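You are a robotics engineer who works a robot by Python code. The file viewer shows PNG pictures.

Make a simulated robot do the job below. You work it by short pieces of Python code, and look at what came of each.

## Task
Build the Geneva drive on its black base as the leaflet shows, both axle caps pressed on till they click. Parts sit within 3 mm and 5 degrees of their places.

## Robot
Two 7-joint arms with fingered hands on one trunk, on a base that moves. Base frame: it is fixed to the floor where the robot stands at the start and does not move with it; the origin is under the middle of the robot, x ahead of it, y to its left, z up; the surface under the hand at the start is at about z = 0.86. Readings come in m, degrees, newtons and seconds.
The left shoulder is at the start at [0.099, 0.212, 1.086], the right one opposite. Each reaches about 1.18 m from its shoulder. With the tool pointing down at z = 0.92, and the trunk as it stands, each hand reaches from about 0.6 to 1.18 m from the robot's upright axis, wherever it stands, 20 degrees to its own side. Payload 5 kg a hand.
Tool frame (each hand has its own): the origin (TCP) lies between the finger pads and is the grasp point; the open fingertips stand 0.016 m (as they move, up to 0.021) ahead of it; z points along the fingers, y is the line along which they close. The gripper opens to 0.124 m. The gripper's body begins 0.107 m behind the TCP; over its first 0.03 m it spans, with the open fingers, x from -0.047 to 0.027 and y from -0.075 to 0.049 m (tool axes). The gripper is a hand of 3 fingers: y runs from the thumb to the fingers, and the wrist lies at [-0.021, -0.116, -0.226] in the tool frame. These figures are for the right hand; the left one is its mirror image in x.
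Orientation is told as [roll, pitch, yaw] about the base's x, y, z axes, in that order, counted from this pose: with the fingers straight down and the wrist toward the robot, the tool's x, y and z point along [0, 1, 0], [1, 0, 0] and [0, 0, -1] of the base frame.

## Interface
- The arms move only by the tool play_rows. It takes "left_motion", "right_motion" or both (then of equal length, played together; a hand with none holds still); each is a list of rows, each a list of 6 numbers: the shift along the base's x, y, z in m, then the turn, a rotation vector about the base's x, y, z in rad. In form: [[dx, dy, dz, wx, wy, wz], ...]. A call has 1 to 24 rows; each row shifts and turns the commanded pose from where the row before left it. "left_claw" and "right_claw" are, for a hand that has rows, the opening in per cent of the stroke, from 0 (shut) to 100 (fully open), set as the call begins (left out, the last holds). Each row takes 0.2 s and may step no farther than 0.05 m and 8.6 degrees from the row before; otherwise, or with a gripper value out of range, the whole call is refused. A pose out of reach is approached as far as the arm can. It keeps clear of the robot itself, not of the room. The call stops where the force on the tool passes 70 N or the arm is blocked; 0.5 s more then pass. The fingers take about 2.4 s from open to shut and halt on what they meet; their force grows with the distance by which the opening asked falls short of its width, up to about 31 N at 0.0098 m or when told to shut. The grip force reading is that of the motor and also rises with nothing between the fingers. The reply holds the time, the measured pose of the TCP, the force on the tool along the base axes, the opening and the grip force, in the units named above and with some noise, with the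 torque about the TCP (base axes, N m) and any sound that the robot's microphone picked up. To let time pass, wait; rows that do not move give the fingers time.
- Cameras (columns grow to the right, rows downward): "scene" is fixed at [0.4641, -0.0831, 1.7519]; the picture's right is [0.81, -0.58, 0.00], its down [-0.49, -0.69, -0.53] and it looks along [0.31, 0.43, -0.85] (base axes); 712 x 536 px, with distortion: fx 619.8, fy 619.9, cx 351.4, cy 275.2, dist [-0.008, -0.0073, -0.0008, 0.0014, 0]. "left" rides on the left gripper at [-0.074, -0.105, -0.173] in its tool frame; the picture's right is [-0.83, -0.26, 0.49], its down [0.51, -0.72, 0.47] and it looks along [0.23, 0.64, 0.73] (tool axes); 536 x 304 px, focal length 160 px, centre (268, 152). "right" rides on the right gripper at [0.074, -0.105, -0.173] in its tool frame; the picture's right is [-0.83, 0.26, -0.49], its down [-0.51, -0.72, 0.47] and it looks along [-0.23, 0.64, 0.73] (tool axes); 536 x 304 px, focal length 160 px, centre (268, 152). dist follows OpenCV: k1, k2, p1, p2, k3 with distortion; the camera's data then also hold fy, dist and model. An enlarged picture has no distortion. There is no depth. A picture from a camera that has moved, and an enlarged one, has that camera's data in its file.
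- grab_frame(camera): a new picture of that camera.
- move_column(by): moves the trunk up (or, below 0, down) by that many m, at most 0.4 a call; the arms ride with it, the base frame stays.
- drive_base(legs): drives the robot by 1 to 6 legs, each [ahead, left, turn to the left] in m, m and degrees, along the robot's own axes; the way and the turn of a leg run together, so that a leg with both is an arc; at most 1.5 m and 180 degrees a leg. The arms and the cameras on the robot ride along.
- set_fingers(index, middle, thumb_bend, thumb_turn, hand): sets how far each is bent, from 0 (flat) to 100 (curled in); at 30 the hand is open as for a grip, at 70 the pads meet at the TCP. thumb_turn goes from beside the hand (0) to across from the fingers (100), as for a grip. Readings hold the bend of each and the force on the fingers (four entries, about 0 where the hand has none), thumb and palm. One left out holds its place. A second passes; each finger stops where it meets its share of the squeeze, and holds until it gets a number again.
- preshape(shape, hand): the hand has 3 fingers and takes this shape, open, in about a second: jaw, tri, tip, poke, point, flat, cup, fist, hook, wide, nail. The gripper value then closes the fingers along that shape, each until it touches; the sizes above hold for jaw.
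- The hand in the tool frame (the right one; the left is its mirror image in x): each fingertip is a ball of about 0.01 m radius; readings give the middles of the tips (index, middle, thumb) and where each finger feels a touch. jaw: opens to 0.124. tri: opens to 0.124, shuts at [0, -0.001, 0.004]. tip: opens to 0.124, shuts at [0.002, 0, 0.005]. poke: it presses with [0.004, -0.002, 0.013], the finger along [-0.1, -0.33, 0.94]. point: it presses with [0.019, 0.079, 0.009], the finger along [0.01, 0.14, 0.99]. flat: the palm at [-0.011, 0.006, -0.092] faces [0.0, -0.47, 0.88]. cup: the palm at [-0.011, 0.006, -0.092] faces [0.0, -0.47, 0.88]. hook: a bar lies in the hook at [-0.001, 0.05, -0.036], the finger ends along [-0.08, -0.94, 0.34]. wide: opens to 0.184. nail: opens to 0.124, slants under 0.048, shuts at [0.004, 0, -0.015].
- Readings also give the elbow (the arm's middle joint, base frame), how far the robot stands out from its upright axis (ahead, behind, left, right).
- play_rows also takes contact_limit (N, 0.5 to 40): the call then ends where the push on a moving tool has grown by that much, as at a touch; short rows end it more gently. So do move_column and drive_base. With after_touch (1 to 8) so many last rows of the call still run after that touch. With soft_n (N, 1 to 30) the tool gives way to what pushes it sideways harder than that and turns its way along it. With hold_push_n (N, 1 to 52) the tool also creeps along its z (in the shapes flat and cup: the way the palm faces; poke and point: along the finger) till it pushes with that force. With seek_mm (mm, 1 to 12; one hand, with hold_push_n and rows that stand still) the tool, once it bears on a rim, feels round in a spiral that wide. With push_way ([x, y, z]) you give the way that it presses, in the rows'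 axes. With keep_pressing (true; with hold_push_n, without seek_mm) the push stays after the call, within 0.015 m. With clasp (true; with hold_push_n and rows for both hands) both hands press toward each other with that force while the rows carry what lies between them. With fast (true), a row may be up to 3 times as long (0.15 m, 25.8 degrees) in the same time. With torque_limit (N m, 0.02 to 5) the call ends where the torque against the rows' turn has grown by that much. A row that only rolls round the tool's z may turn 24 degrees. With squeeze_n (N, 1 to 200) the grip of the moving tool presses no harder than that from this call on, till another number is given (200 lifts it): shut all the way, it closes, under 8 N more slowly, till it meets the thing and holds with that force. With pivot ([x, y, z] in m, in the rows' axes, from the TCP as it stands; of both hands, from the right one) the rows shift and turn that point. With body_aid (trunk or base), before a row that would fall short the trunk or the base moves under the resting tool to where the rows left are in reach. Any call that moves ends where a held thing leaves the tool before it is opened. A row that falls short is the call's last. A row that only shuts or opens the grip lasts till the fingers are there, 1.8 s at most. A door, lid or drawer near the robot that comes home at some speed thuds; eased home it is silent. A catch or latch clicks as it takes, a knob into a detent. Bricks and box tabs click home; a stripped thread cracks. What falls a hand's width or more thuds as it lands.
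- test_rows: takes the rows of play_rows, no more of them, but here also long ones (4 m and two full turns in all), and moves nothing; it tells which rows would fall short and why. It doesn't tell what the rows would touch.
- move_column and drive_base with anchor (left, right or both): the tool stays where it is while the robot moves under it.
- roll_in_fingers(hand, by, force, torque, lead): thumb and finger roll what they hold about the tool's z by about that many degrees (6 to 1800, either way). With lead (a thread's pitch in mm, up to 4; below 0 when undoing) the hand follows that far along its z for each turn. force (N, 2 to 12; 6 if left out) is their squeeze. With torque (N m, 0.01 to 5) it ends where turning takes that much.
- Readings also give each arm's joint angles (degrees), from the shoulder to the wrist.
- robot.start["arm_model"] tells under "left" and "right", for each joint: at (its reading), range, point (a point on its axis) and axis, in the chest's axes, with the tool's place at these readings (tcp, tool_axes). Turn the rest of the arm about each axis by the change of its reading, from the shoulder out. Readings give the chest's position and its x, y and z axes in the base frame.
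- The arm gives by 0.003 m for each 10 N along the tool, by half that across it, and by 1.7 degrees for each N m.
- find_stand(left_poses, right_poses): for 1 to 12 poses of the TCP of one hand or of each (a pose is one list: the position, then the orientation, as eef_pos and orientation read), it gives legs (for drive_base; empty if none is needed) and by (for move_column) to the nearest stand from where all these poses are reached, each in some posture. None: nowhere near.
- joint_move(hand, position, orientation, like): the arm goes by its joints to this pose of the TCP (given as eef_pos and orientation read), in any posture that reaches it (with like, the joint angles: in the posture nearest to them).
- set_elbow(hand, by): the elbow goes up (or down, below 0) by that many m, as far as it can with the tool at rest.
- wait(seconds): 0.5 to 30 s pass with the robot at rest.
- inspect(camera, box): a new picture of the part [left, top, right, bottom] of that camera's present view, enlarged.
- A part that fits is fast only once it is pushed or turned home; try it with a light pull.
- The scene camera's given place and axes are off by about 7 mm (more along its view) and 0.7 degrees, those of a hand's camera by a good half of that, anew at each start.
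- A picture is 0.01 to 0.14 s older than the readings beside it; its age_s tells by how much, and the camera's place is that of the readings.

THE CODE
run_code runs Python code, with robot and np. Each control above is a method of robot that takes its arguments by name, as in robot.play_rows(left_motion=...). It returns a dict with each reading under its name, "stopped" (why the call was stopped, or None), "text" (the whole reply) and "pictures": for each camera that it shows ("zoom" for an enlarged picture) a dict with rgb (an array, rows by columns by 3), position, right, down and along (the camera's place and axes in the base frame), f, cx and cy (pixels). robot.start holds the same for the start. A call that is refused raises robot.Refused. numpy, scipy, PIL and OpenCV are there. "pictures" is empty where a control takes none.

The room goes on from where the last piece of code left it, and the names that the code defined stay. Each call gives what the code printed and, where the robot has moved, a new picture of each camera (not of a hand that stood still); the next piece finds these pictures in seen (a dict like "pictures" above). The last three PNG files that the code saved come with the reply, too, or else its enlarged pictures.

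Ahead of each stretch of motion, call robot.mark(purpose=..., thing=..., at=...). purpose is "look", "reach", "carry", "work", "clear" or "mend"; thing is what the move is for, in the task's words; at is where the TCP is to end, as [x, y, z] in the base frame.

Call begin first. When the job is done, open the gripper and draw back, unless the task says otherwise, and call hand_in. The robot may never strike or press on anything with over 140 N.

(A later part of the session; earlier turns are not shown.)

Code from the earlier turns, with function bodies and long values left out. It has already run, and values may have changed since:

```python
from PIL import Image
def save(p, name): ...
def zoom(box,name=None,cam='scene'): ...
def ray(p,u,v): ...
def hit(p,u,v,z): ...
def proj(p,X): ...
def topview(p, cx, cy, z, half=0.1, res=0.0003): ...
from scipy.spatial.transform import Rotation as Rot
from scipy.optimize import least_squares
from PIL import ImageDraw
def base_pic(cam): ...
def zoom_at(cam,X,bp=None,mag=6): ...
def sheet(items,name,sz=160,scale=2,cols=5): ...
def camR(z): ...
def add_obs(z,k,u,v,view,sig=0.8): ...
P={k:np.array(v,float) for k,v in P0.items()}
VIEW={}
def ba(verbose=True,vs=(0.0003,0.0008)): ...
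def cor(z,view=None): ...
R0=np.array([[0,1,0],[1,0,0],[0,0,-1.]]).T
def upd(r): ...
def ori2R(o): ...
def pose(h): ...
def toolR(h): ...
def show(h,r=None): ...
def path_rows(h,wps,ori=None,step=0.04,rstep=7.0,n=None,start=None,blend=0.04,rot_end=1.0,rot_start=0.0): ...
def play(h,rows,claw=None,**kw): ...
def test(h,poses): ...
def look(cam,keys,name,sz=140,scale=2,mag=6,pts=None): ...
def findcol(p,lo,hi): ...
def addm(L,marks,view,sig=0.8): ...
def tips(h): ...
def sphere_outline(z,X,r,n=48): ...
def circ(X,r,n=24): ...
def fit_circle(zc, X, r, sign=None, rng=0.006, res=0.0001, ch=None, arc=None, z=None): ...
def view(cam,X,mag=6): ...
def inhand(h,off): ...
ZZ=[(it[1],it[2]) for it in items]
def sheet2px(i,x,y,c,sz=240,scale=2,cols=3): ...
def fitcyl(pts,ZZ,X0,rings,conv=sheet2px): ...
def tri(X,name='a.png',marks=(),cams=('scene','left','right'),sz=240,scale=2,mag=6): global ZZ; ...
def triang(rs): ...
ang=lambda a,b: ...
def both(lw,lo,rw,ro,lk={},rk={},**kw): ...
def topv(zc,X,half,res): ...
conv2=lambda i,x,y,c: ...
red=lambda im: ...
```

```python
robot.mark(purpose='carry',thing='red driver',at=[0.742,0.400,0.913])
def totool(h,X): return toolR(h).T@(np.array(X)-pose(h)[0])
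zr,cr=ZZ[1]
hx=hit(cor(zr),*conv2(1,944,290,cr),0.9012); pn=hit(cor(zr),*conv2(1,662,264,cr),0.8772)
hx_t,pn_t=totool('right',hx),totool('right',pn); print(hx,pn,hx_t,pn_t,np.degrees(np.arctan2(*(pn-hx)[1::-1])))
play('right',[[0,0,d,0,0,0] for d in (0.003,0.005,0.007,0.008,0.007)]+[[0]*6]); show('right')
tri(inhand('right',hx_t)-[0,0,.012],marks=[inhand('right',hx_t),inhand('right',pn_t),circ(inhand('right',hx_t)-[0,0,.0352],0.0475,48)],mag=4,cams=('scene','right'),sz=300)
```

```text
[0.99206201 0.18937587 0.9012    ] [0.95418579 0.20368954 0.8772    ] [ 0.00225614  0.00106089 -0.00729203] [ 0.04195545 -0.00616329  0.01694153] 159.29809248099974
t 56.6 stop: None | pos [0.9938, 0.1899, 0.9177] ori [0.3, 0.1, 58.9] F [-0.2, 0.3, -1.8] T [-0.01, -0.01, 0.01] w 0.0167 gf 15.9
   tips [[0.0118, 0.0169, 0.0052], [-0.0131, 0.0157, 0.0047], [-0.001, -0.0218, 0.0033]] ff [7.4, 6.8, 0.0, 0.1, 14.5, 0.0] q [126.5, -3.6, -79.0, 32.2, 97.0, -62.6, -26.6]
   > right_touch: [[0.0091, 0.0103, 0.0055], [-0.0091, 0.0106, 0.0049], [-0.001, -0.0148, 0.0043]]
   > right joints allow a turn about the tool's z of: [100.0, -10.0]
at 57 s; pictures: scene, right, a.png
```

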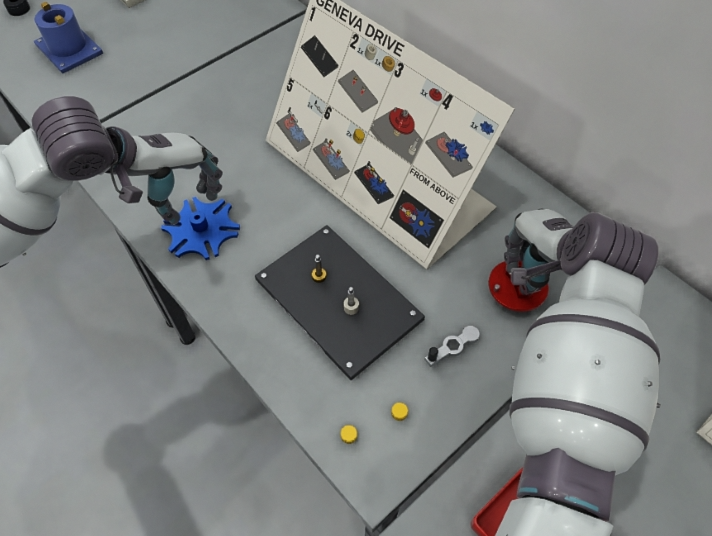

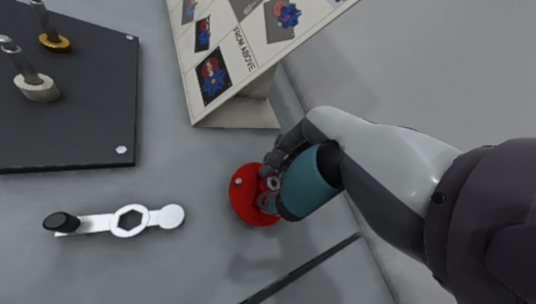

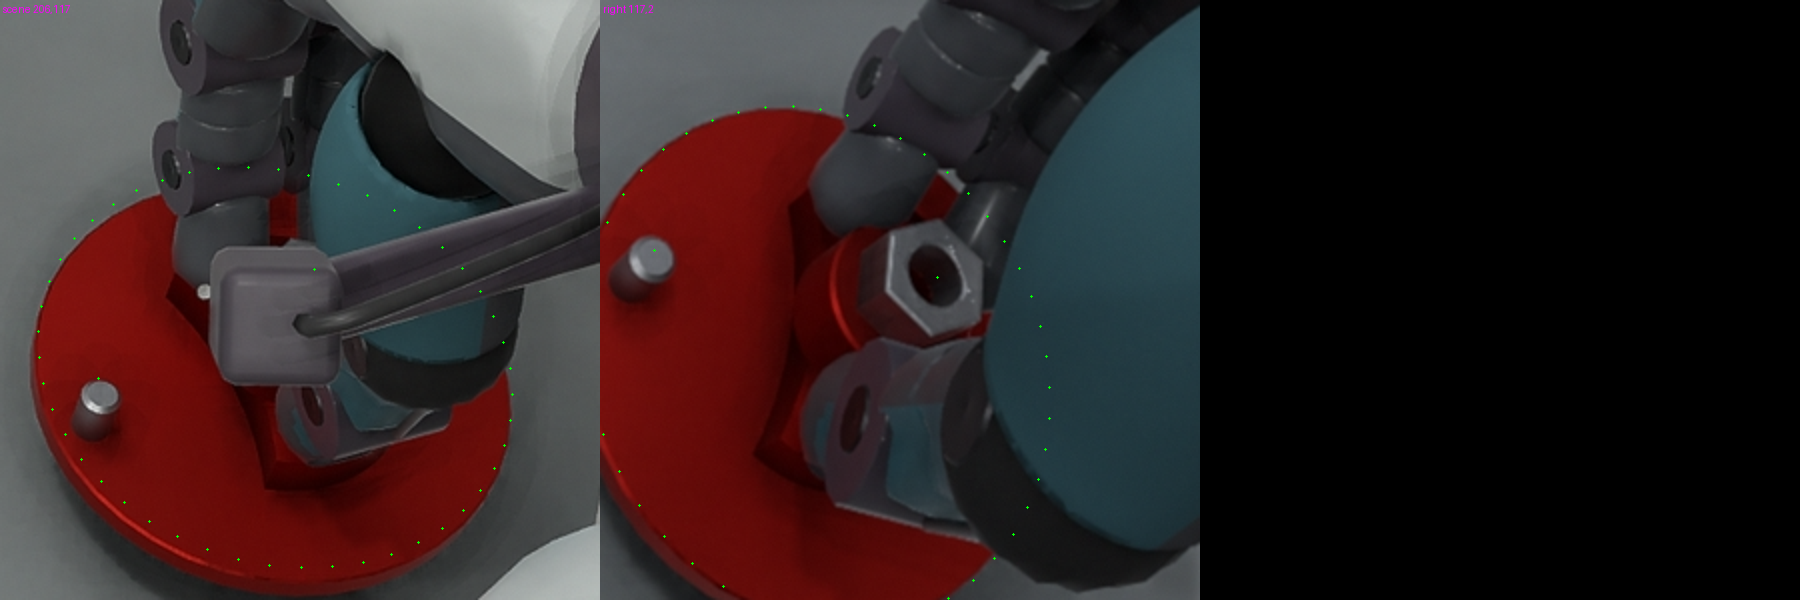

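```python
p,r=pose('right'); yaw=-5.3
off=(ori2R([0,0,yaw]).as_matrix()@R0)@hx_t
tgt=np.r_[P['t1'][:2]-off[:2],0.976]; print(tgt)
rows=path_rows('right',[[p[0]-0.01,p[1],0.99],[0.82,0.22,0.995],[tgt[0],tgt[1],0.995],tgt],ori=[0,0,yaw],step=0.03,rstep=6,blend=0.08,rot_start=0.1,rot_end=0.9)
print(len(rows),robot.test_rows(right_motion=rows.tolist())['text'])
play('right',rows.tolist()+[[0]*6]); show('right')
Xh=inhand('right',hx_t)
tri(Xh-[0,0,.03],marks=[Xh,inhand('right',pn_t),circ(Xh-[0,0,.0352],0.0475,48),P['t1']],mag=4,sz=300)
```

```text
[0.74072087 0.39770085 0.976     ]
17 every row is in reach
right fingertips at the last pose, as now bent (base frame): [[0.758, 0.408, 0.971], [0.755, 0.383, 0.971], [0.718, 0.398, 0.973]]
t 60.4 stop: None | pos [0.7415, 0.3971, 0.9756] ori [0.0, 0.1, -5.1] F [0.0, -0.6, -1.4] T [0.0, 0.01, -0.01] w 0.0162 gf 15.5
   tips [[0.0118, 0.0169, 0.0052], [-0.0131, 0.0157, 0.0047], [-0.001, -0.0218, 0.0033]] ff [7.8, 7.2, 0.0, 0.0, 14.9, 0.0] q [139.9, -15.7, -92.5, 67.7, 67.9, -88.4, 88.9]
   > right_touch: [[0.0094, 0.0099, 0.0047], [-0.0092, 0.01, 0.0054], [-0.0009, -0.0136, 0.0031]]
   > right joints allow a turn about the tool's z of: [20.0, -130.0]
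at 60 s; pictures: scene, right, a.png
```

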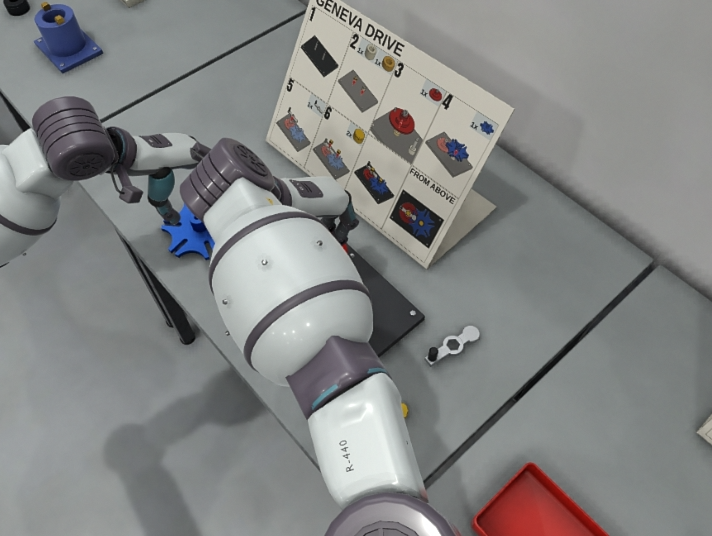

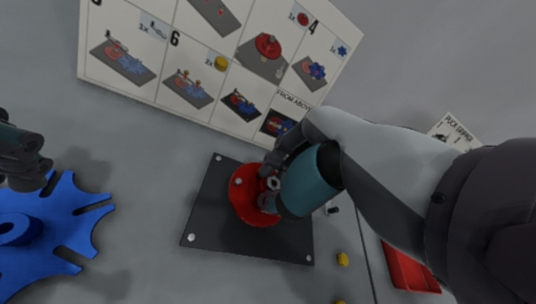

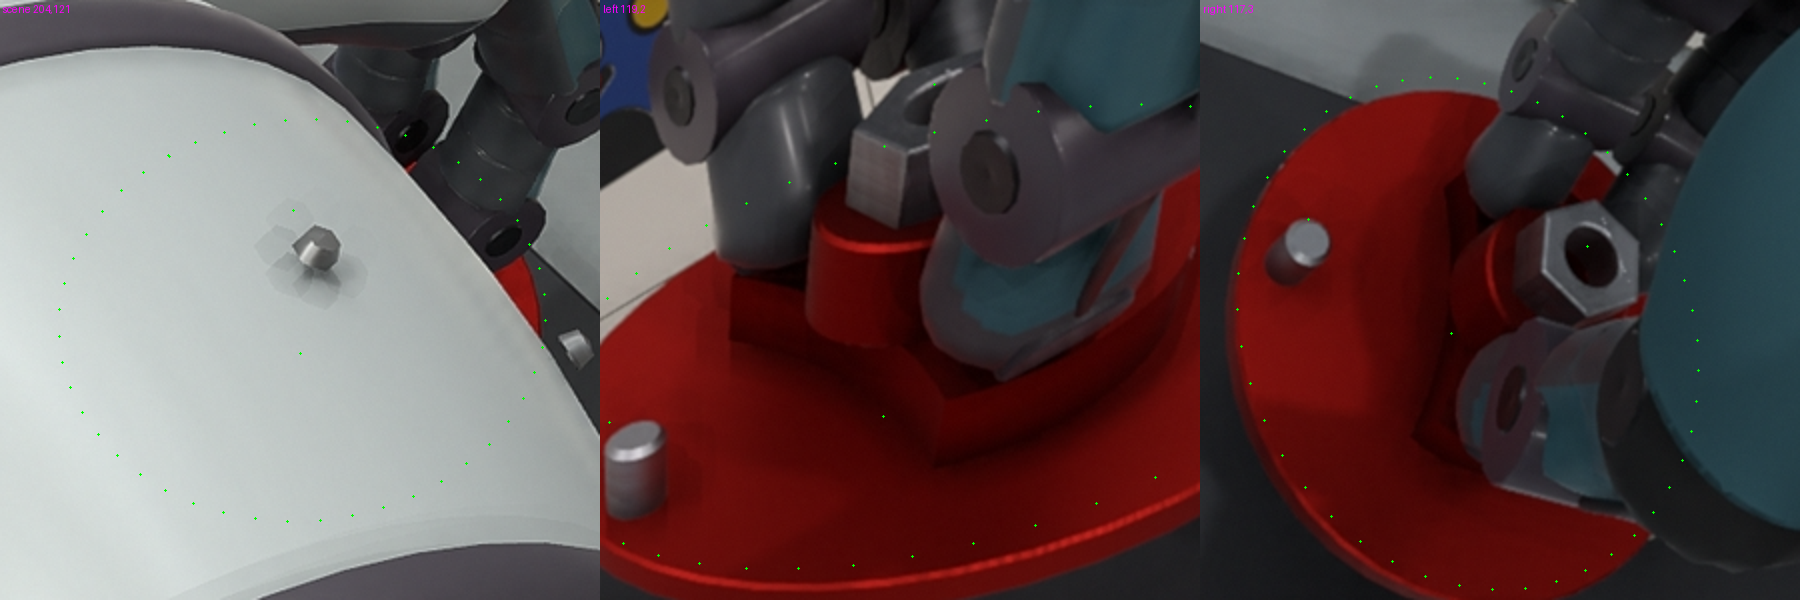

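```python
Lr=look('right',['b1','b2','b3','b4','hub'],'right.png',sz=140,scale=2)
Ll=look('left',['b1','b2','b3','b4','hub'],'left.png',sz=140,scale=2)
Image.fromarray(np.vstack([np.array(Image.open('right.png')),np.array(Image.open('left.png'))])).save('a.png')
zL=view('left',Xh-[0,0,.035],3); zR=view('right',Xh-[0,0,.025],3.5)
def big(z,name,s=3,marks=(),viewid=None):
    im=Image.fromarray(z['rgb']).resize((z['rgb'].shape[1]*s,z['rgb'].shape[0]*s),Image.BICUBIC); d=ImageDraw.Draw(im); zc=cor(z,viewid)
    for M in marks:
        for u,v in np.atleast_2d(proj(zc,M))*s: d.ellipse([u-1.5,v-1.5,u+.5,v+.5],fill=(0,255,0))
    im.save(name)
big(zL,'b.png'); big(zR,'c.png')
```

```text
at 60 s; pictures: a.png, b.png, c.png
```

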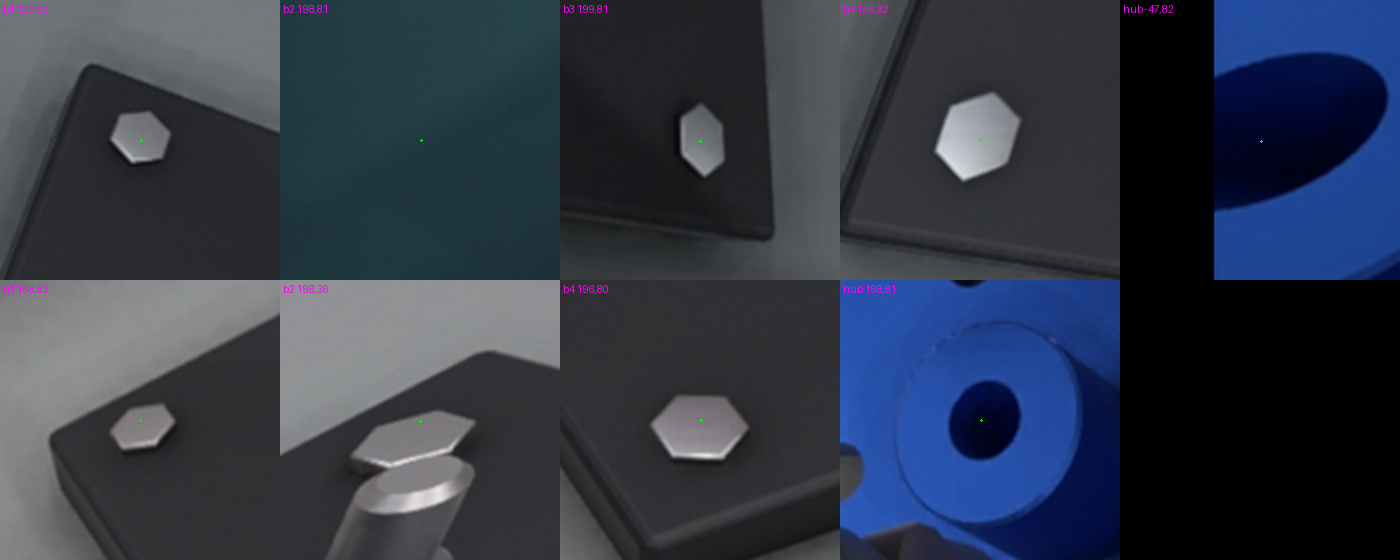

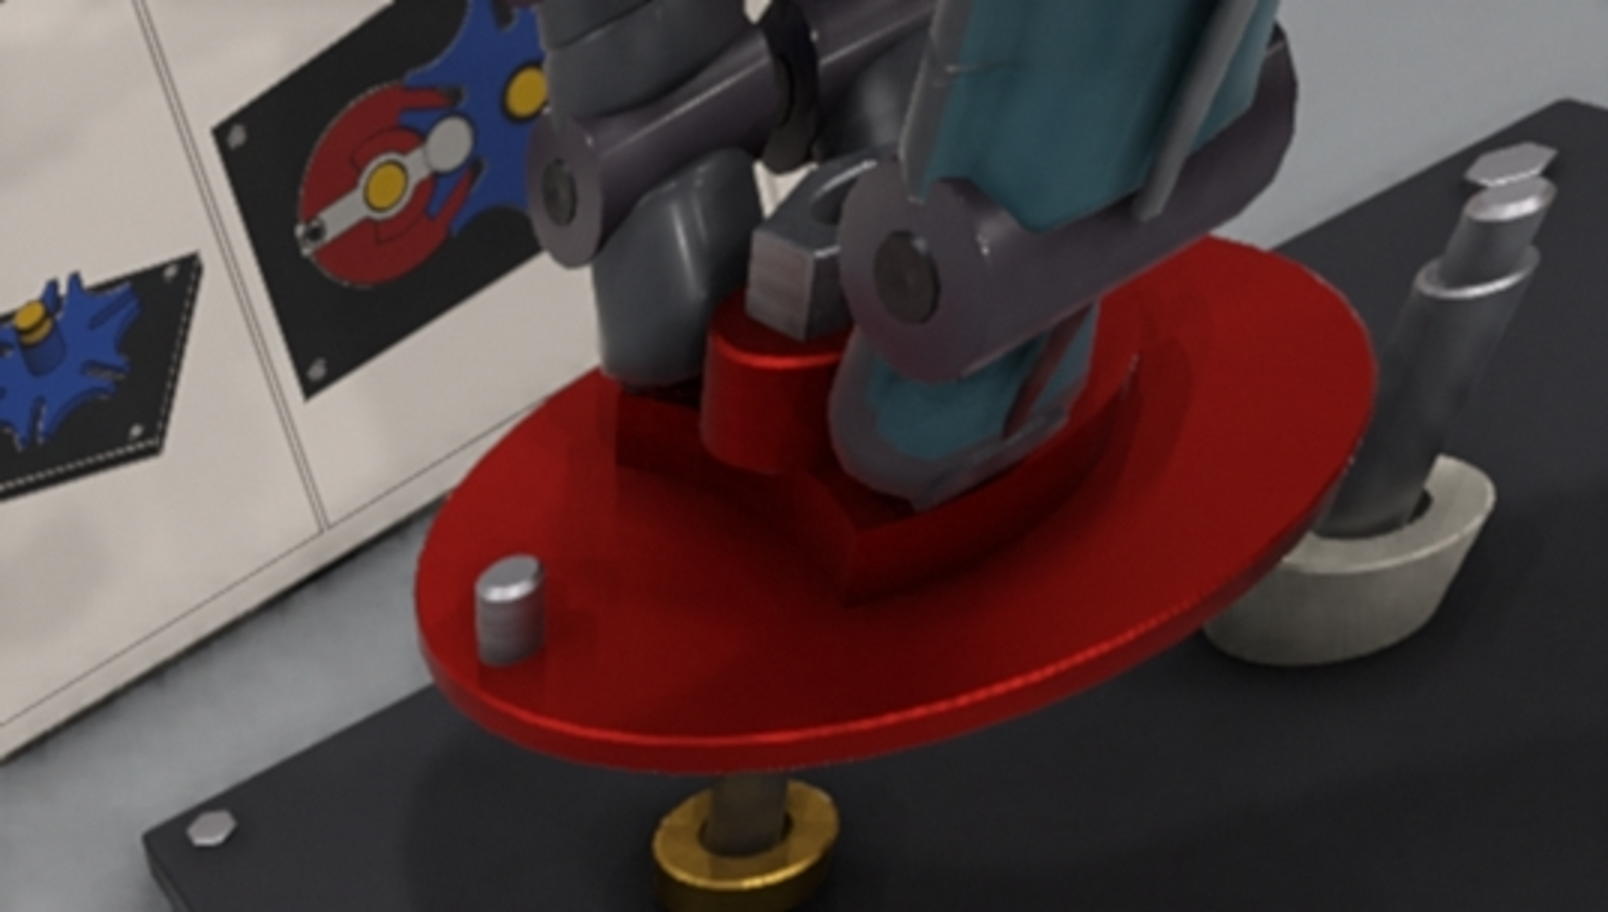

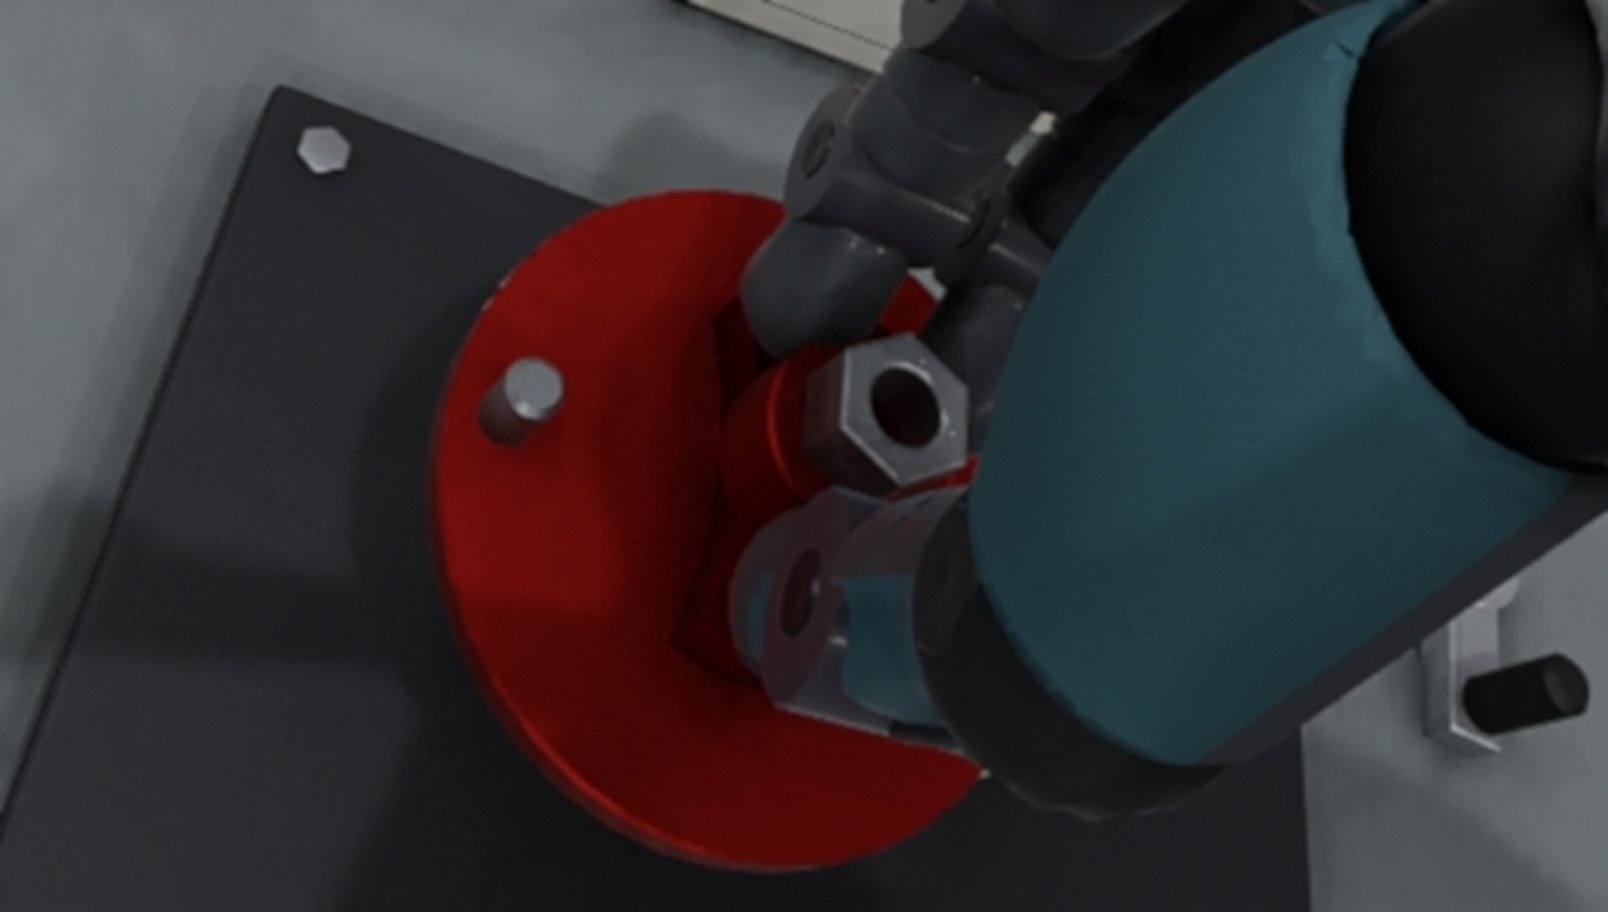

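```python
addm(Lr,dict(b1=(140.5,136),b3=(702,139),b4=(978,136)),'right3',0.8)
addm(Ll,dict(b1=(143,145.5),b2=(415,156),b4=(699,145),hub=(984,140)),'left3',0.8)
add_obs(zL,'t2',1507/3,196/3,'left3',0.7)
ba(False,vs=(0.0008,0.001)); print({k:(v[:3]*1000).round(1) for k,v in VIEW.items()},P['t1'],P['t2'])
def fitrigid(data,x0,prior_tilt=None):
    # data: list of (zc, kind, model, pixel list); kind 'pt' model xyz; 'ring' model (r,z)
    def res(x):
        Rm=Rot.from_rotvec([x[3],x[4],0]).as_matrix()@Rot.from_euler('z',x[5]).as_matrix(); n=Rm[:,2]; e=[]
        for zc,kind,m,pp in data:
            for uv in pp:
                o,dv=ray(zc,*uv)
                if kind=='pt':
                    Y=x[:3]+Rm@np.array(m); w=Y-o; e+=list((w-dv*(w@dv))*1000*1.5)
                else:
                    C=x[:3]+Rm@np.array([m[2] if len(m)>2 else 0,0,m[1]]); Y=o+dv*((C-o)@n)/(dv@n); rad=(Y-C)/np.linalg.norm(Y-C)
                    k=abs(dv@n)/np.sqrt((dv@n)**2+(dv@rad)**2)
                    e.append((np.linalg.norm(Y-C)-m[0])*1000*k)
        if prior_tilt: e+=[x[3]/prior_tilt*.3,x[4]/prior_tilt*.3]
        return np.array(e)
    s=least_squares(res,x0,x_scale=[.001]*3+[.03]*3,loss='soft_l1',f_scale=.4)
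    n=Rot.from_rotvec([s.x[3],s.x[4],0]).as_matrix()[:,2]
    print('origin',s.x[:3].round(4),'n',n.round(3),'yaw',np.degrees(s.x[5]).round(1),'rms',np.sqrt((s.fun**2).mean()).round(2)); return s.x,n
t3=lambda L:[((a+.5)/3,(b+.5)/3) for a,b in L]
cL,cR=cor(zL,'left3'),cor(zR,'right3')
data=[(cL,'pt',(0.04,0,0.016),t3([(511,573)])),(cR,'pt',(0.04,0,0.016),t3([(534,389)])),(cR,'pt',(0,0,0.040),t3([(905,407)])),
 (cL,'ring',(0.0474,0.0046),t3([(420,560),(470,452),(585,376),(1230,240),(1320,280),(1375,365),(1335,480),(1200,598),(1000,693),(800,738),(650,741),(520,714),(440,655)])),
 (cL,'ring',(0.0474,0.0002),t3([(560,757),(700,773),(900,750),(1100,678)])),
 (cR,'ring',(0.0474,0.0046),t3([(775,202),(700,190),(600,210),(520,264),(465,345),(438,460),(450,570),(510,710),(600,802),(700,853),(850,858),(930,822),(978,778)])),
 (cL,'ring',(0.0137,0.029),t3([(722,347),(770,359),(830,358)])),(cR,'ring',(0.0137,0.029),t3([(783,370),(773,420),(788,475)]))]
x,n=fitrigid(data,np.r_[Xh-[0,0,.04],0,0,np.radians(96)])
print('tip',P['t1'],'hex top',x[:3]+n*.04)
```

```text
{'left0': array([0.4, 0.5, 0.1]), 'right0': array([ 0.1,  0. , -0.6]), 'left1': array([0.3, 0.1, 1. ]), 'left2': array([-0.1, -0.4, -0.1]), 'right2': array([-0.4, -0.1,  0.3]), 'left3': array([-0.5, -0.4, -1.3]), 'right3': array([-0.1,  0.2,  0.2])} [0.74206344 0.39990426 0.93395975] [0.74995037 0.32055084 0.93399391]
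origin [0.7395 0.3981 0.9426] n [ 0.001 -0.004  1.   ] yaw 97.0 rms 0.61
tip [0.74206344 0.39990426 0.93395975] hex top [0.73956959 0.39793557 0.98264915]
at 60 s; pictures: none, as the robot has not moved
```

```python
for rr in (0.0474,0.048,0.0485):
    d2=[(a,k,((rr,m[1]) if k=='ring' and m[0]>.04 else m),pp) for a,k,m,pp in data]; x,n=fitrigid(d2,x)
d2=[(a,k,((0.048,m[1]) if k=='ring' and m[0]>.04 else m),pp) for a,k,m,pp in data]; x,n=fitrigid(d2,x)
def drv_marks(x):
    Rm=Rot.from_rotvec([x[3],x[4],0]).as_matrix()@Rot.from_euler('z',x[5]).as_matrix()
    M=[circ(np.array([0,0,z]),r,k) for r,z,k in [(.048,.0046,60),(.048,0,60),(.014,.0295,24),(.0055,.04,12),(.0267,.016,36)]]+[circ(np.array([.04,0,.016]),.0025,8)]
    return [x[:3]+m@Rm.T for m in M]
big(zL,'b.png',2,drv_marks(x)+[P['t1'],circ(np.r_[P['t1'][:2],.880],.012)],'left3'); big(zR,'c.png',2,drv_marks(x),'right3')
```

```text
origin [0.7395 0.3981 0.9426] n [ 0.001 -0.004  1.   ] yaw 97.0 rms 0.61
origin [0.7401 0.3977 0.9417] n [ 0.017 -0.007  1.   ] yaw 97.5 rms 0.54
origin [0.7407 0.3974 0.941 ] n [ 0.025 -0.01   1.   ] yaw 97.7 rms 0.59
origin [0.7401 0.3977 0.9417] n [ 0.017 -0.007  1.   ] yaw 97.5 rms 0.54
at 60 s; pictures: b.png, c.png
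```

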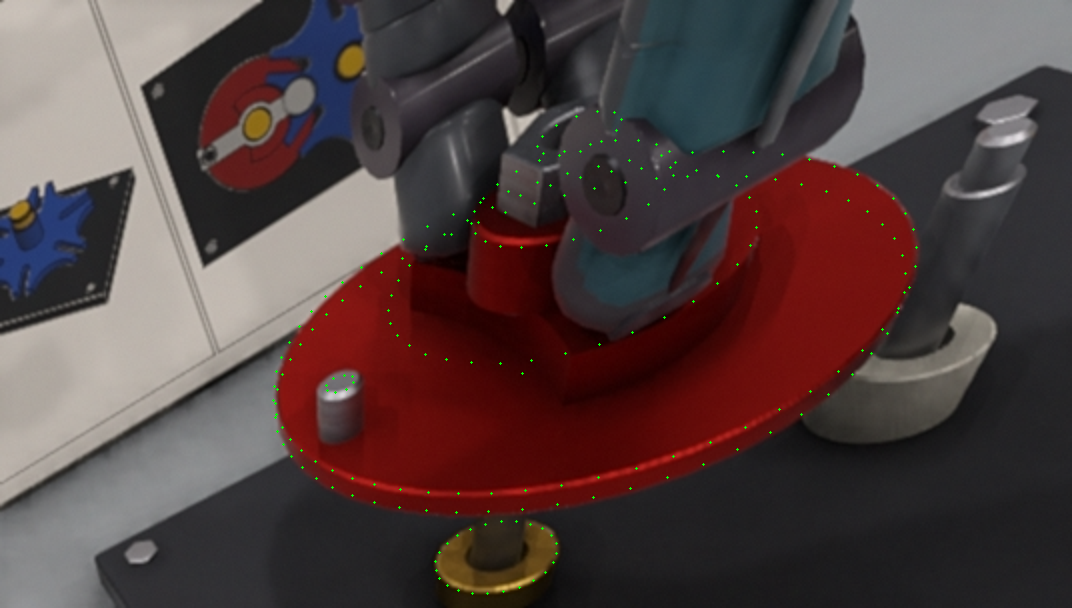

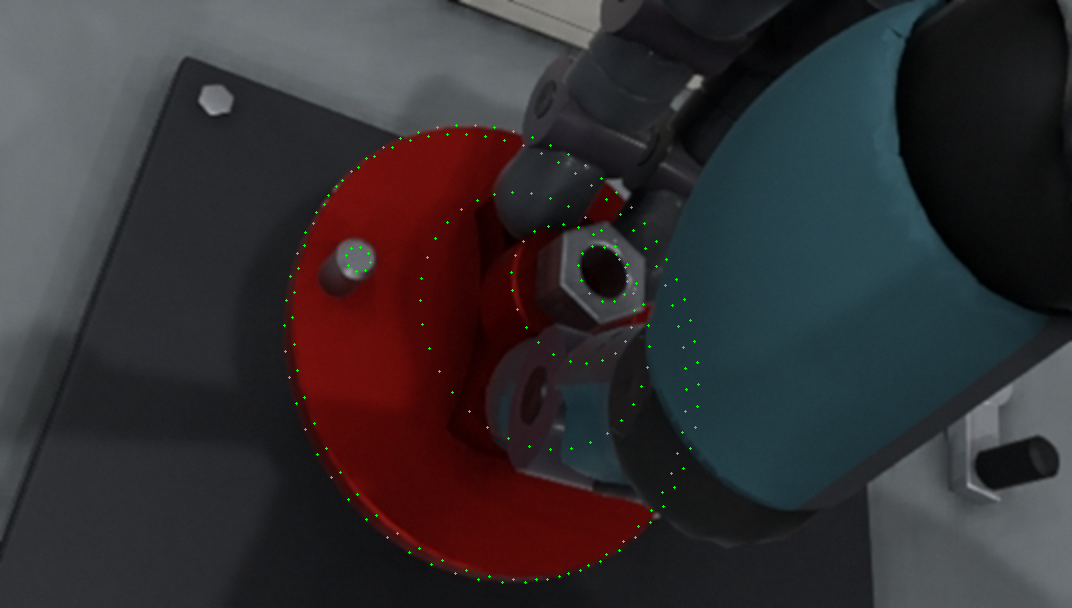

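```python
p0,r0=pose('right'); drv0=np.array([0.7399,0.3979,0.942]); drv_t=totool('right',drv0)
d=P['t1'][:2]-drv0[:2]; w=np.radians(-1.6)
play('right',[[d[0]*.5,d[1]*.5,-0.001,0,0,w/2],[d[0]*.5,d[1]*.5,-0.003,0,0,w/2],[0,0,-0.004,0,0,0],[0,0,-0.004,0,0,0]],contact_limit=3); show('right')
print(inhand('right',drv_t))
```

```text
t 61.7 stop: None | pos [0.7427, 0.4003, 0.9636] ori [0.1, 0.2, -6.8] F [-0.4, -0.8, -2.5] T [-0.01, -0.01, 0.04] w 0.0162 gf 15.7
   tips [[0.0117, 0.0165, 0.0052], [-0.0118, 0.0161, 0.0038], [-0.001, -0.022, 0.0036]] ff [9.5, 7.0, 0.0, 0.0, 15.6, 0.1] q [140.1, -16.5, -93.9, 66.8, 68.6, -88.2, 90.7]
   > right_touch: [[0.0088, 0.0093, 0.0046], [-0.0088, 0.01, 0.0044], [-0.0018, -0.0149, 0.0035]]
   > right joints allow a turn about the tool's z of: [20.0, -130.0]
[0.74107316 0.40121229 0.93000415]
at 62 s; pictures: scene, right
```

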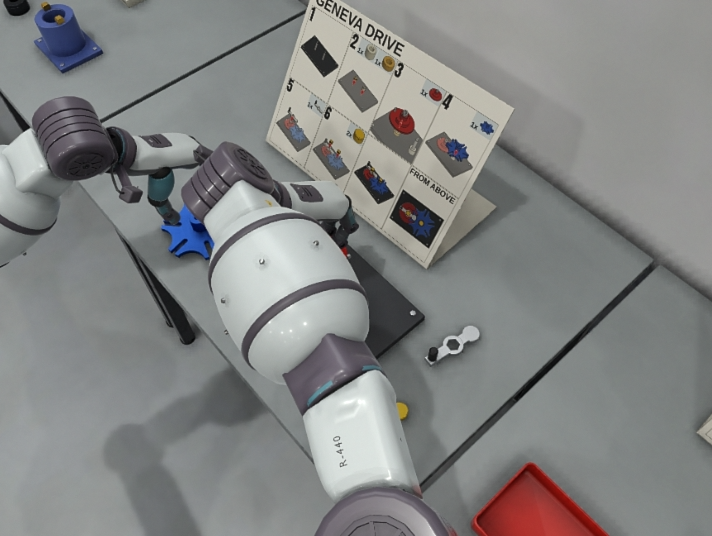

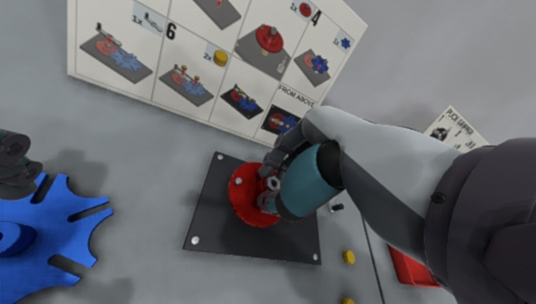

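```python
xt=np.r_[P['t1'][:2],0.930,0.005,0.012,np.radians(95.65)]
zL=view('left',xt[:3]+[0,0,.005],3); zR=view('right',xt[:3]+[0,0,.015],3.5)
big(zL,'b.png',3,drv_marks(xt)+[P['t2'],P['b1'],P['b2'],circ(np.r_[P['t1'][:2],.880],.012)],'left3'); big(zR,'c.png',2,drv_marks(xt)+[P['b1'],P['b4']],'right3')
```

```text
at 62 s; pictures: b.png, c.png
```

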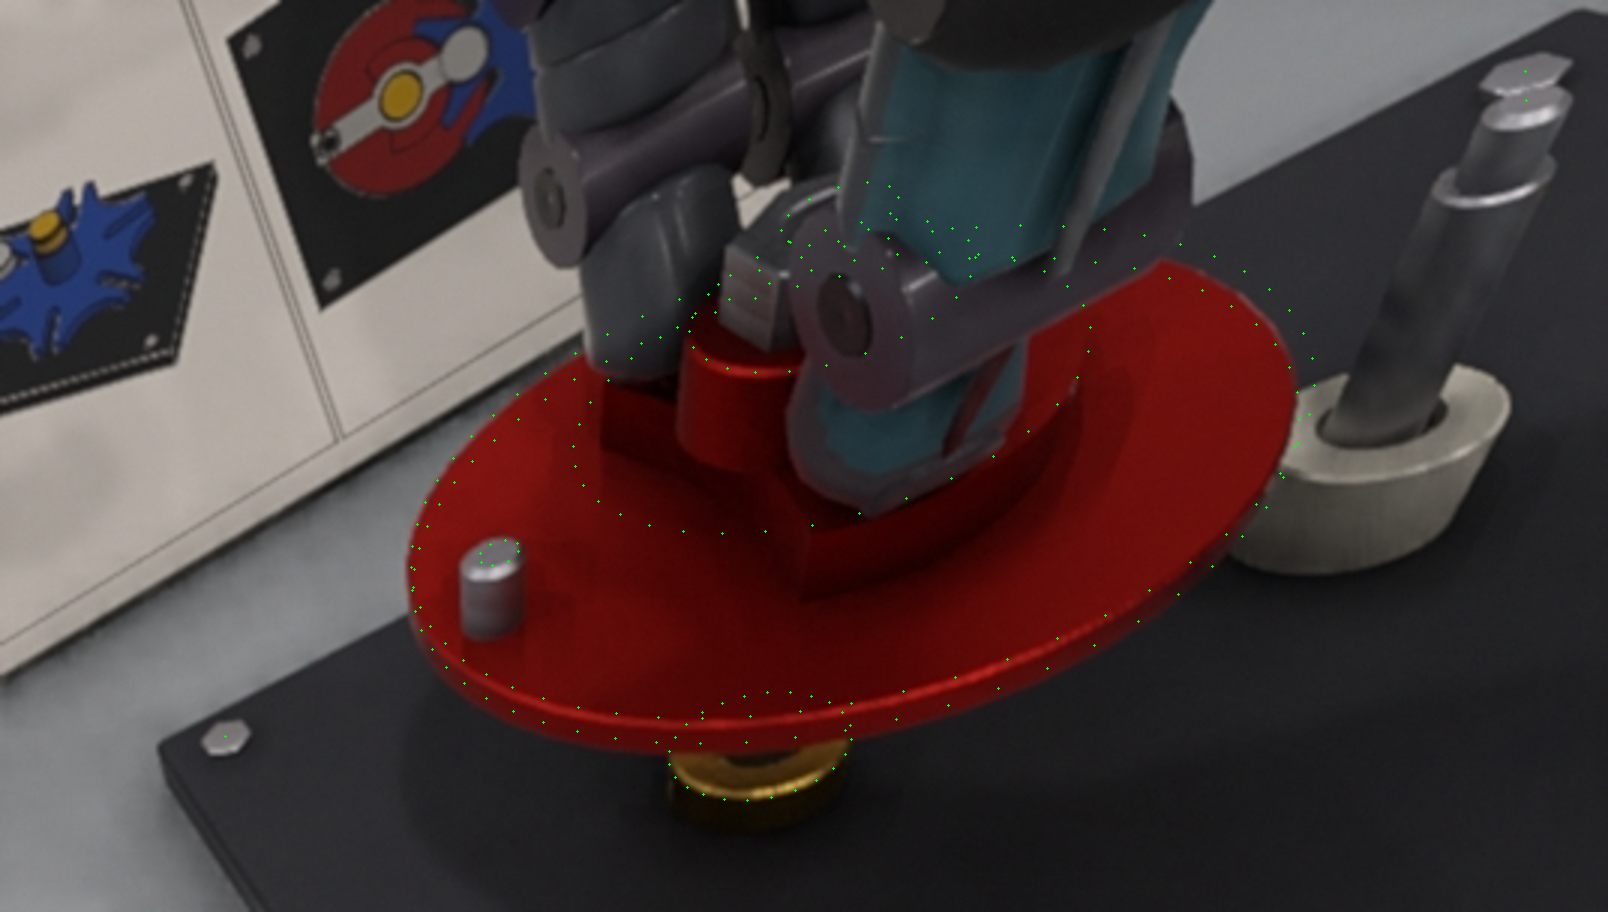

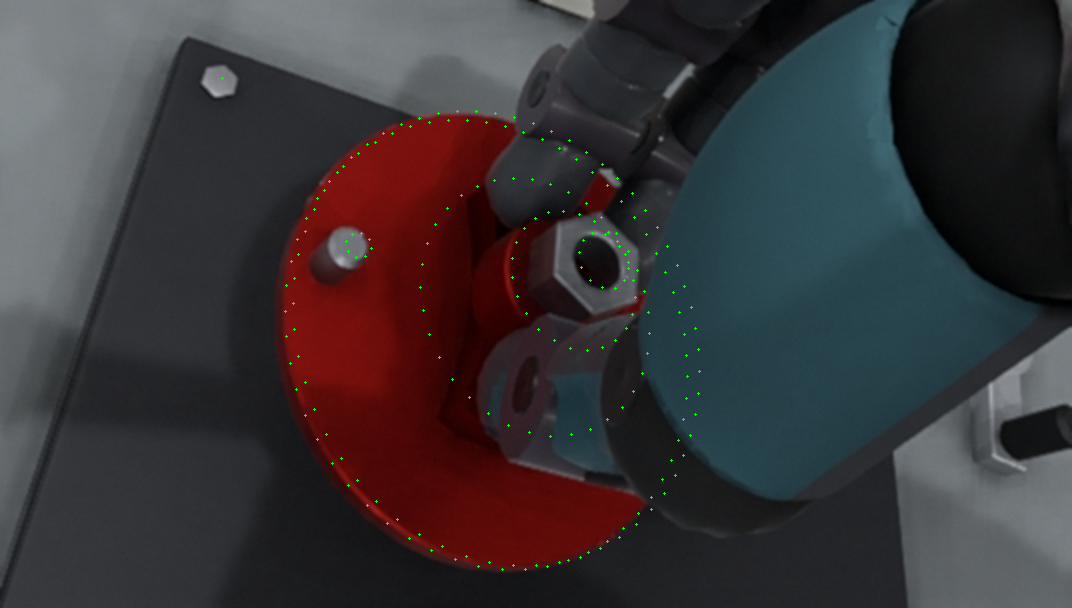

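```python
rows=[[0.0004,-0.0013,-0.001,0,0,0],[0,0,-0.003,0,0,0]]+[[0,0,-0.005,0,0,0]]*10
play('right',rows,contact_limit=6); show('right'); print(inhand('right',drv_t))
xt=np.r_[P['t1'][:2],0.880,0,0,np.radians(95.65)]
zL=view('left',xt[:3]+[0,0,.015],3); zR=view('right',xt[:3]+[0,0,.015],3.5)
big(zL,'b.png',2,drv_marks(xt)+[P['t2'],P['b1'],P['b2']],'left3'); big(zR,'c.png',2,drv_marks(xt)+[P['b1'],P['b4']],'right3')
```

```text
t 64.8 stop: stopped in row 12 (right hand): the force on the tool changed by as much as was asked; the commanded pose now lies on the row's line, as far along as the tool got | pos [0.7426, 0.399, 0.9171] ori [0.1, 0.1, -6.8] F [0.1, 1.5, -0.6] T [-0.01, -0.01, 0.01] w 0.0167 gf 16.3
   tips [[0.0117, 0.0165, 0.0052], [-0.0118, 0.0161, 0.0038], [-0.0001, -0.0216, 0.0043]] ff [10.1, 7.2, 0.1, 0.0, 15.4, 0.0] q [134.4, -16.1, -93.0, 68.2, 62.6, -88.9, 91.8]
   > right_touch: [[0.0091, 0.0099, 0.0049], [-0.0088, 0.01, 0.0051], [-0.0005, -0.0155, 0.0044]]
   > right joints allow a turn about the tool's z of: [20.0, -130.0]
   > stopped in row 12 (right hand): the force on the tool changed by as much as was asked; the commanded pose now lies on the row's line, as far along as the tool got
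[0.74103138 0.39990535 0.88350119]
at 65 s; pictures: scene, right, b.png, c.png
```

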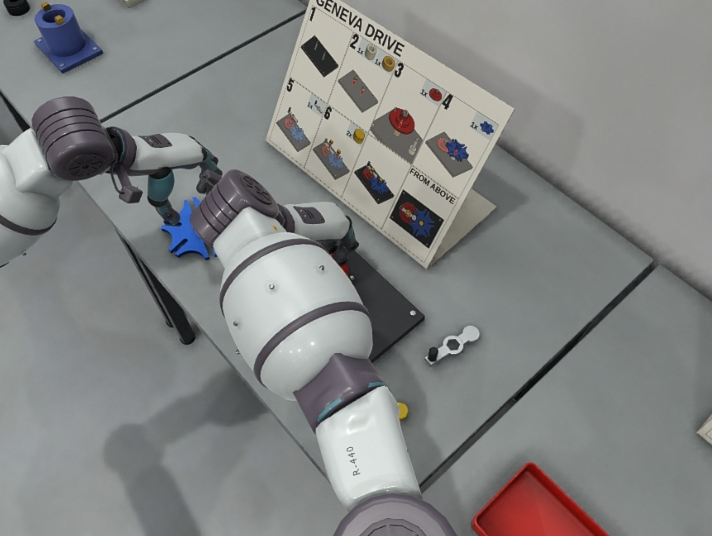

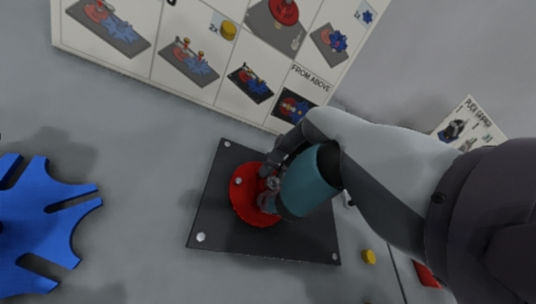

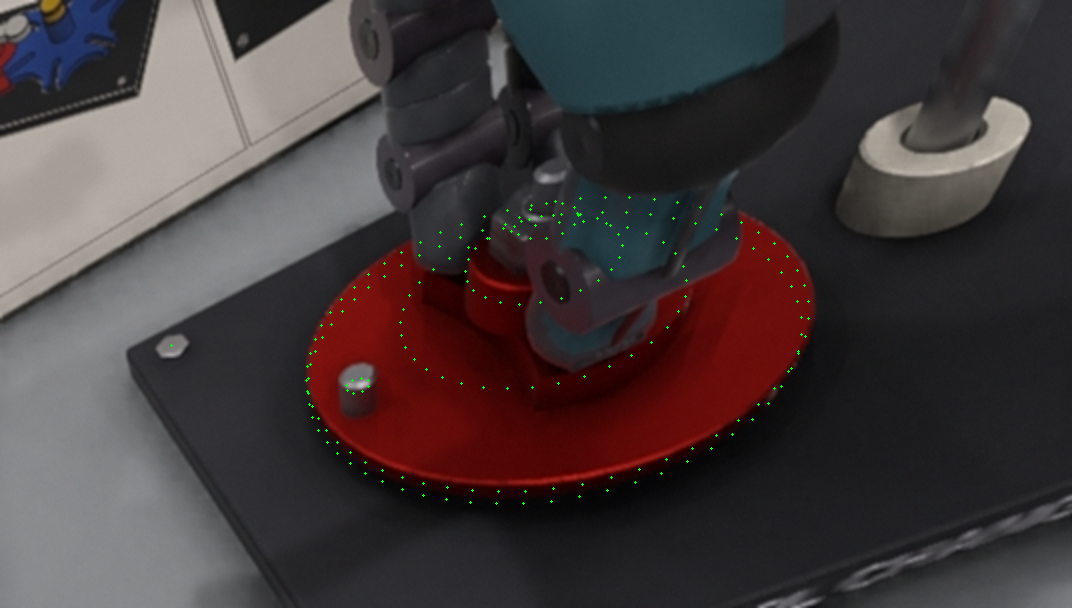

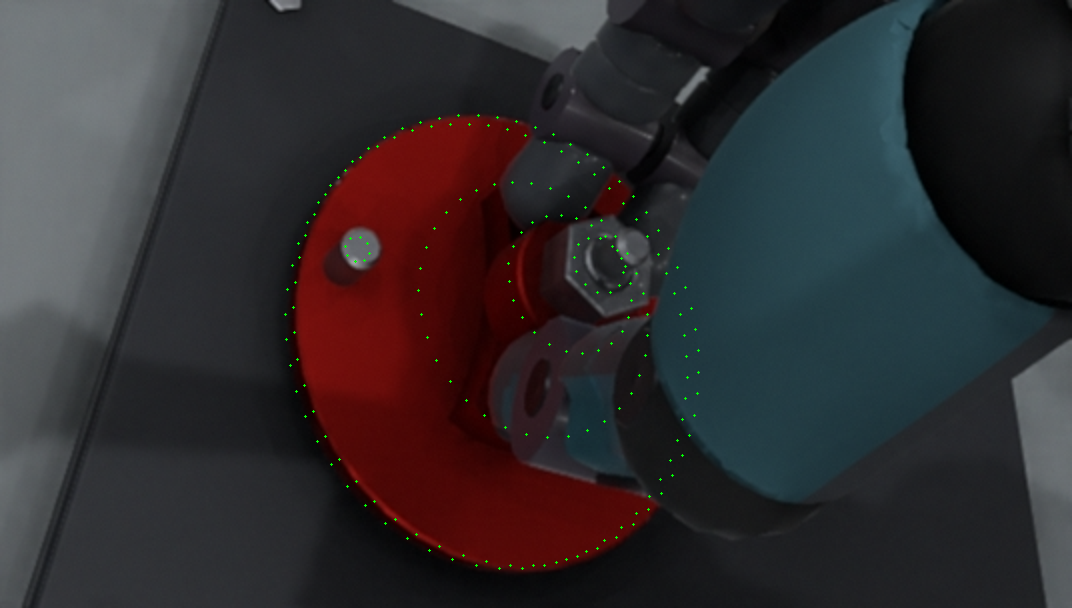

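```python
play('right',[[0,0,-0.0012,0,0,0]]*2,contact_limit=3); show('right')
robot.mark(purpose='clear',thing='red driver',at=[0.62,-0.03,1.06])
play('right',[[0]*6],claw=42); show('right')
p,_=pose('right')
rows=path_rows('right',[[p[0],p[1],1.0],[0.70,0.25,1.03],[0.62,-0.03,1.06]],[0,0,15],step=0.04,blend=0.04,rot_start=0.15)
print(robot.test_rows(right_motion=rows.tolist())['text'])
n=len(rows); lr=path_rows('left',[[0.6316,0.6141,0.8885]],[0,0,14],n=8)
lrows=[[0]*6]*(n-8)+lr.tolist()
robot.mark(purpose='reach',thing='blue wheel',at=[0.6318,0.6141,0.8885])
upd(robot.play_rows(left_motion=lrows+[[0]*6],right_motion=rows.tolist()+[[0]*6])); show('left'); show('right')
zS=view('scene',xt[:3]+[0,0,.015],5); big(zS,'a.png',2,drv_marks(xt)+[P['t1'],P['t2'],P['b1'],P['b4']])
tri(P['hub']-[0,0,.008],'b.png',marks=[circ(P['hub'],0.014)],mag=4,cams=('scene','left'))
```

```text
t 65.8 stop: stopped in row 2 (right hand): the force on the tool changed by as much as was asked; the commanded pose now lies on the row's line, as far along as the tool got | pos [0.7426, 0.3991, 0.9171] ori [0.1, 0.2, -6.8] F [0.6, -0.4, -2.0] T [0.03, 0.0, 0.0] w 0.0167 gf 15.9
   tips [[0.0117, 0.0165, 0.0052], [-0.0118, 0.0161, 0.0038], [-0.0001, -0.0216, 0.0043]] ff [9.3, 7.2, 0.0, 0.0, 15.1, 0.0] q [134.4, -16.1, -92.9, 68.2, 62.5, -89.0, 91.7]
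   > right_touch: [[0.0091, 0.0104, 0.0048], [-0.0086, 0.01, 0.0055], [0.0006, -0.0148, 0.0034]]
   > right joints allow a turn about the tool's z of: [20.0, -130.0]
   > stopped in row 2 (right hand): the force on the tool changed by as much as was asked; the commanded pose now lies on the row's line, as far along as the tool got
t 67.3 stop: None | pos [0.7426, 0.397, 0.9179] ori [0.1, 0.1, -6.8] F [-0.4, -0.5, 0.2] T [0.02, 0.02, 0.02] w 0.0499 gf 0.1
   tips [[0.0115, 0.0364, 0.005], [-0.0137, 0.0366, 0.0052], [0.0005, -0.0368, 0.0048]] ff [0.0, 0.0, 0.0, 0.0, 0.0, 0.0] q [134.4, -16.0, -92.9, 68.4, 62.5, -89.1, 91.8]
   > left_mean force: [-0.11, 0.01, -0.03]
   > right_mean force: [0.23, 0.45, -0.11]
   > right joints allow a turn about the tool's z of: [20.0, -130.0]
every row is in reach
right fingertips at the last pose, as now bent (base frame): [[0.652, -0.008, 1.054], [0.659, -0.033, 1.054], [0.585, -0.039, 1.055]]
t 70.7 stop: None | pos [0.6307, 0.6131, 0.8887] ori [0.0, -0.1, 14.0] F [0.2, -0.5, 0.6] T [-0.02, 0.01, -0.01] w 0.0491 gf 0.1
   tips [[-0.011, 0.0362, 0.005], [0.0123, 0.035, 0.0051], [0.0006, -0.0366, 0.004]] ff [0.0, 0.0, 0.0, 0.0, 0.0, 0.0] q [31.5, 67.3, 25.9, 112.4, 59.3, -83.1, 23.7]
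   > left joints allow a turn about the tool's z of: [130.0, -70.0]
   > right joints allow a turn about the tool's z of: [110.0, -230.0]
t 70.7 stop: None | pos [0.621, -0.0281, 1.0585] ori [-0.4, -0.3, 14.9] F [-0.2, -0.6, 0.4] T [-0.01, 0.0, 0.03] w 0.0499 gf 0.1
   tips [[0.0115, 0.0364, 0.005], [-0.0137, 0.0366, 0.0052], [0.0005, -0.0368, 0.0048]] ff [0.0, 0.1, 0.0, 0.0, 0.0, 0.0] q [139.1, 42.1, -77.1, 126.9, 75.7, -89.1, 69.7]
   > left joints allow a turn about the tool's z of: [130.0, -70.0]
   > right joints allow a turn about the tool's z of: [110.0, -230.0]
at 71 s; pictures: scene, right, left, a.png, b.png
```

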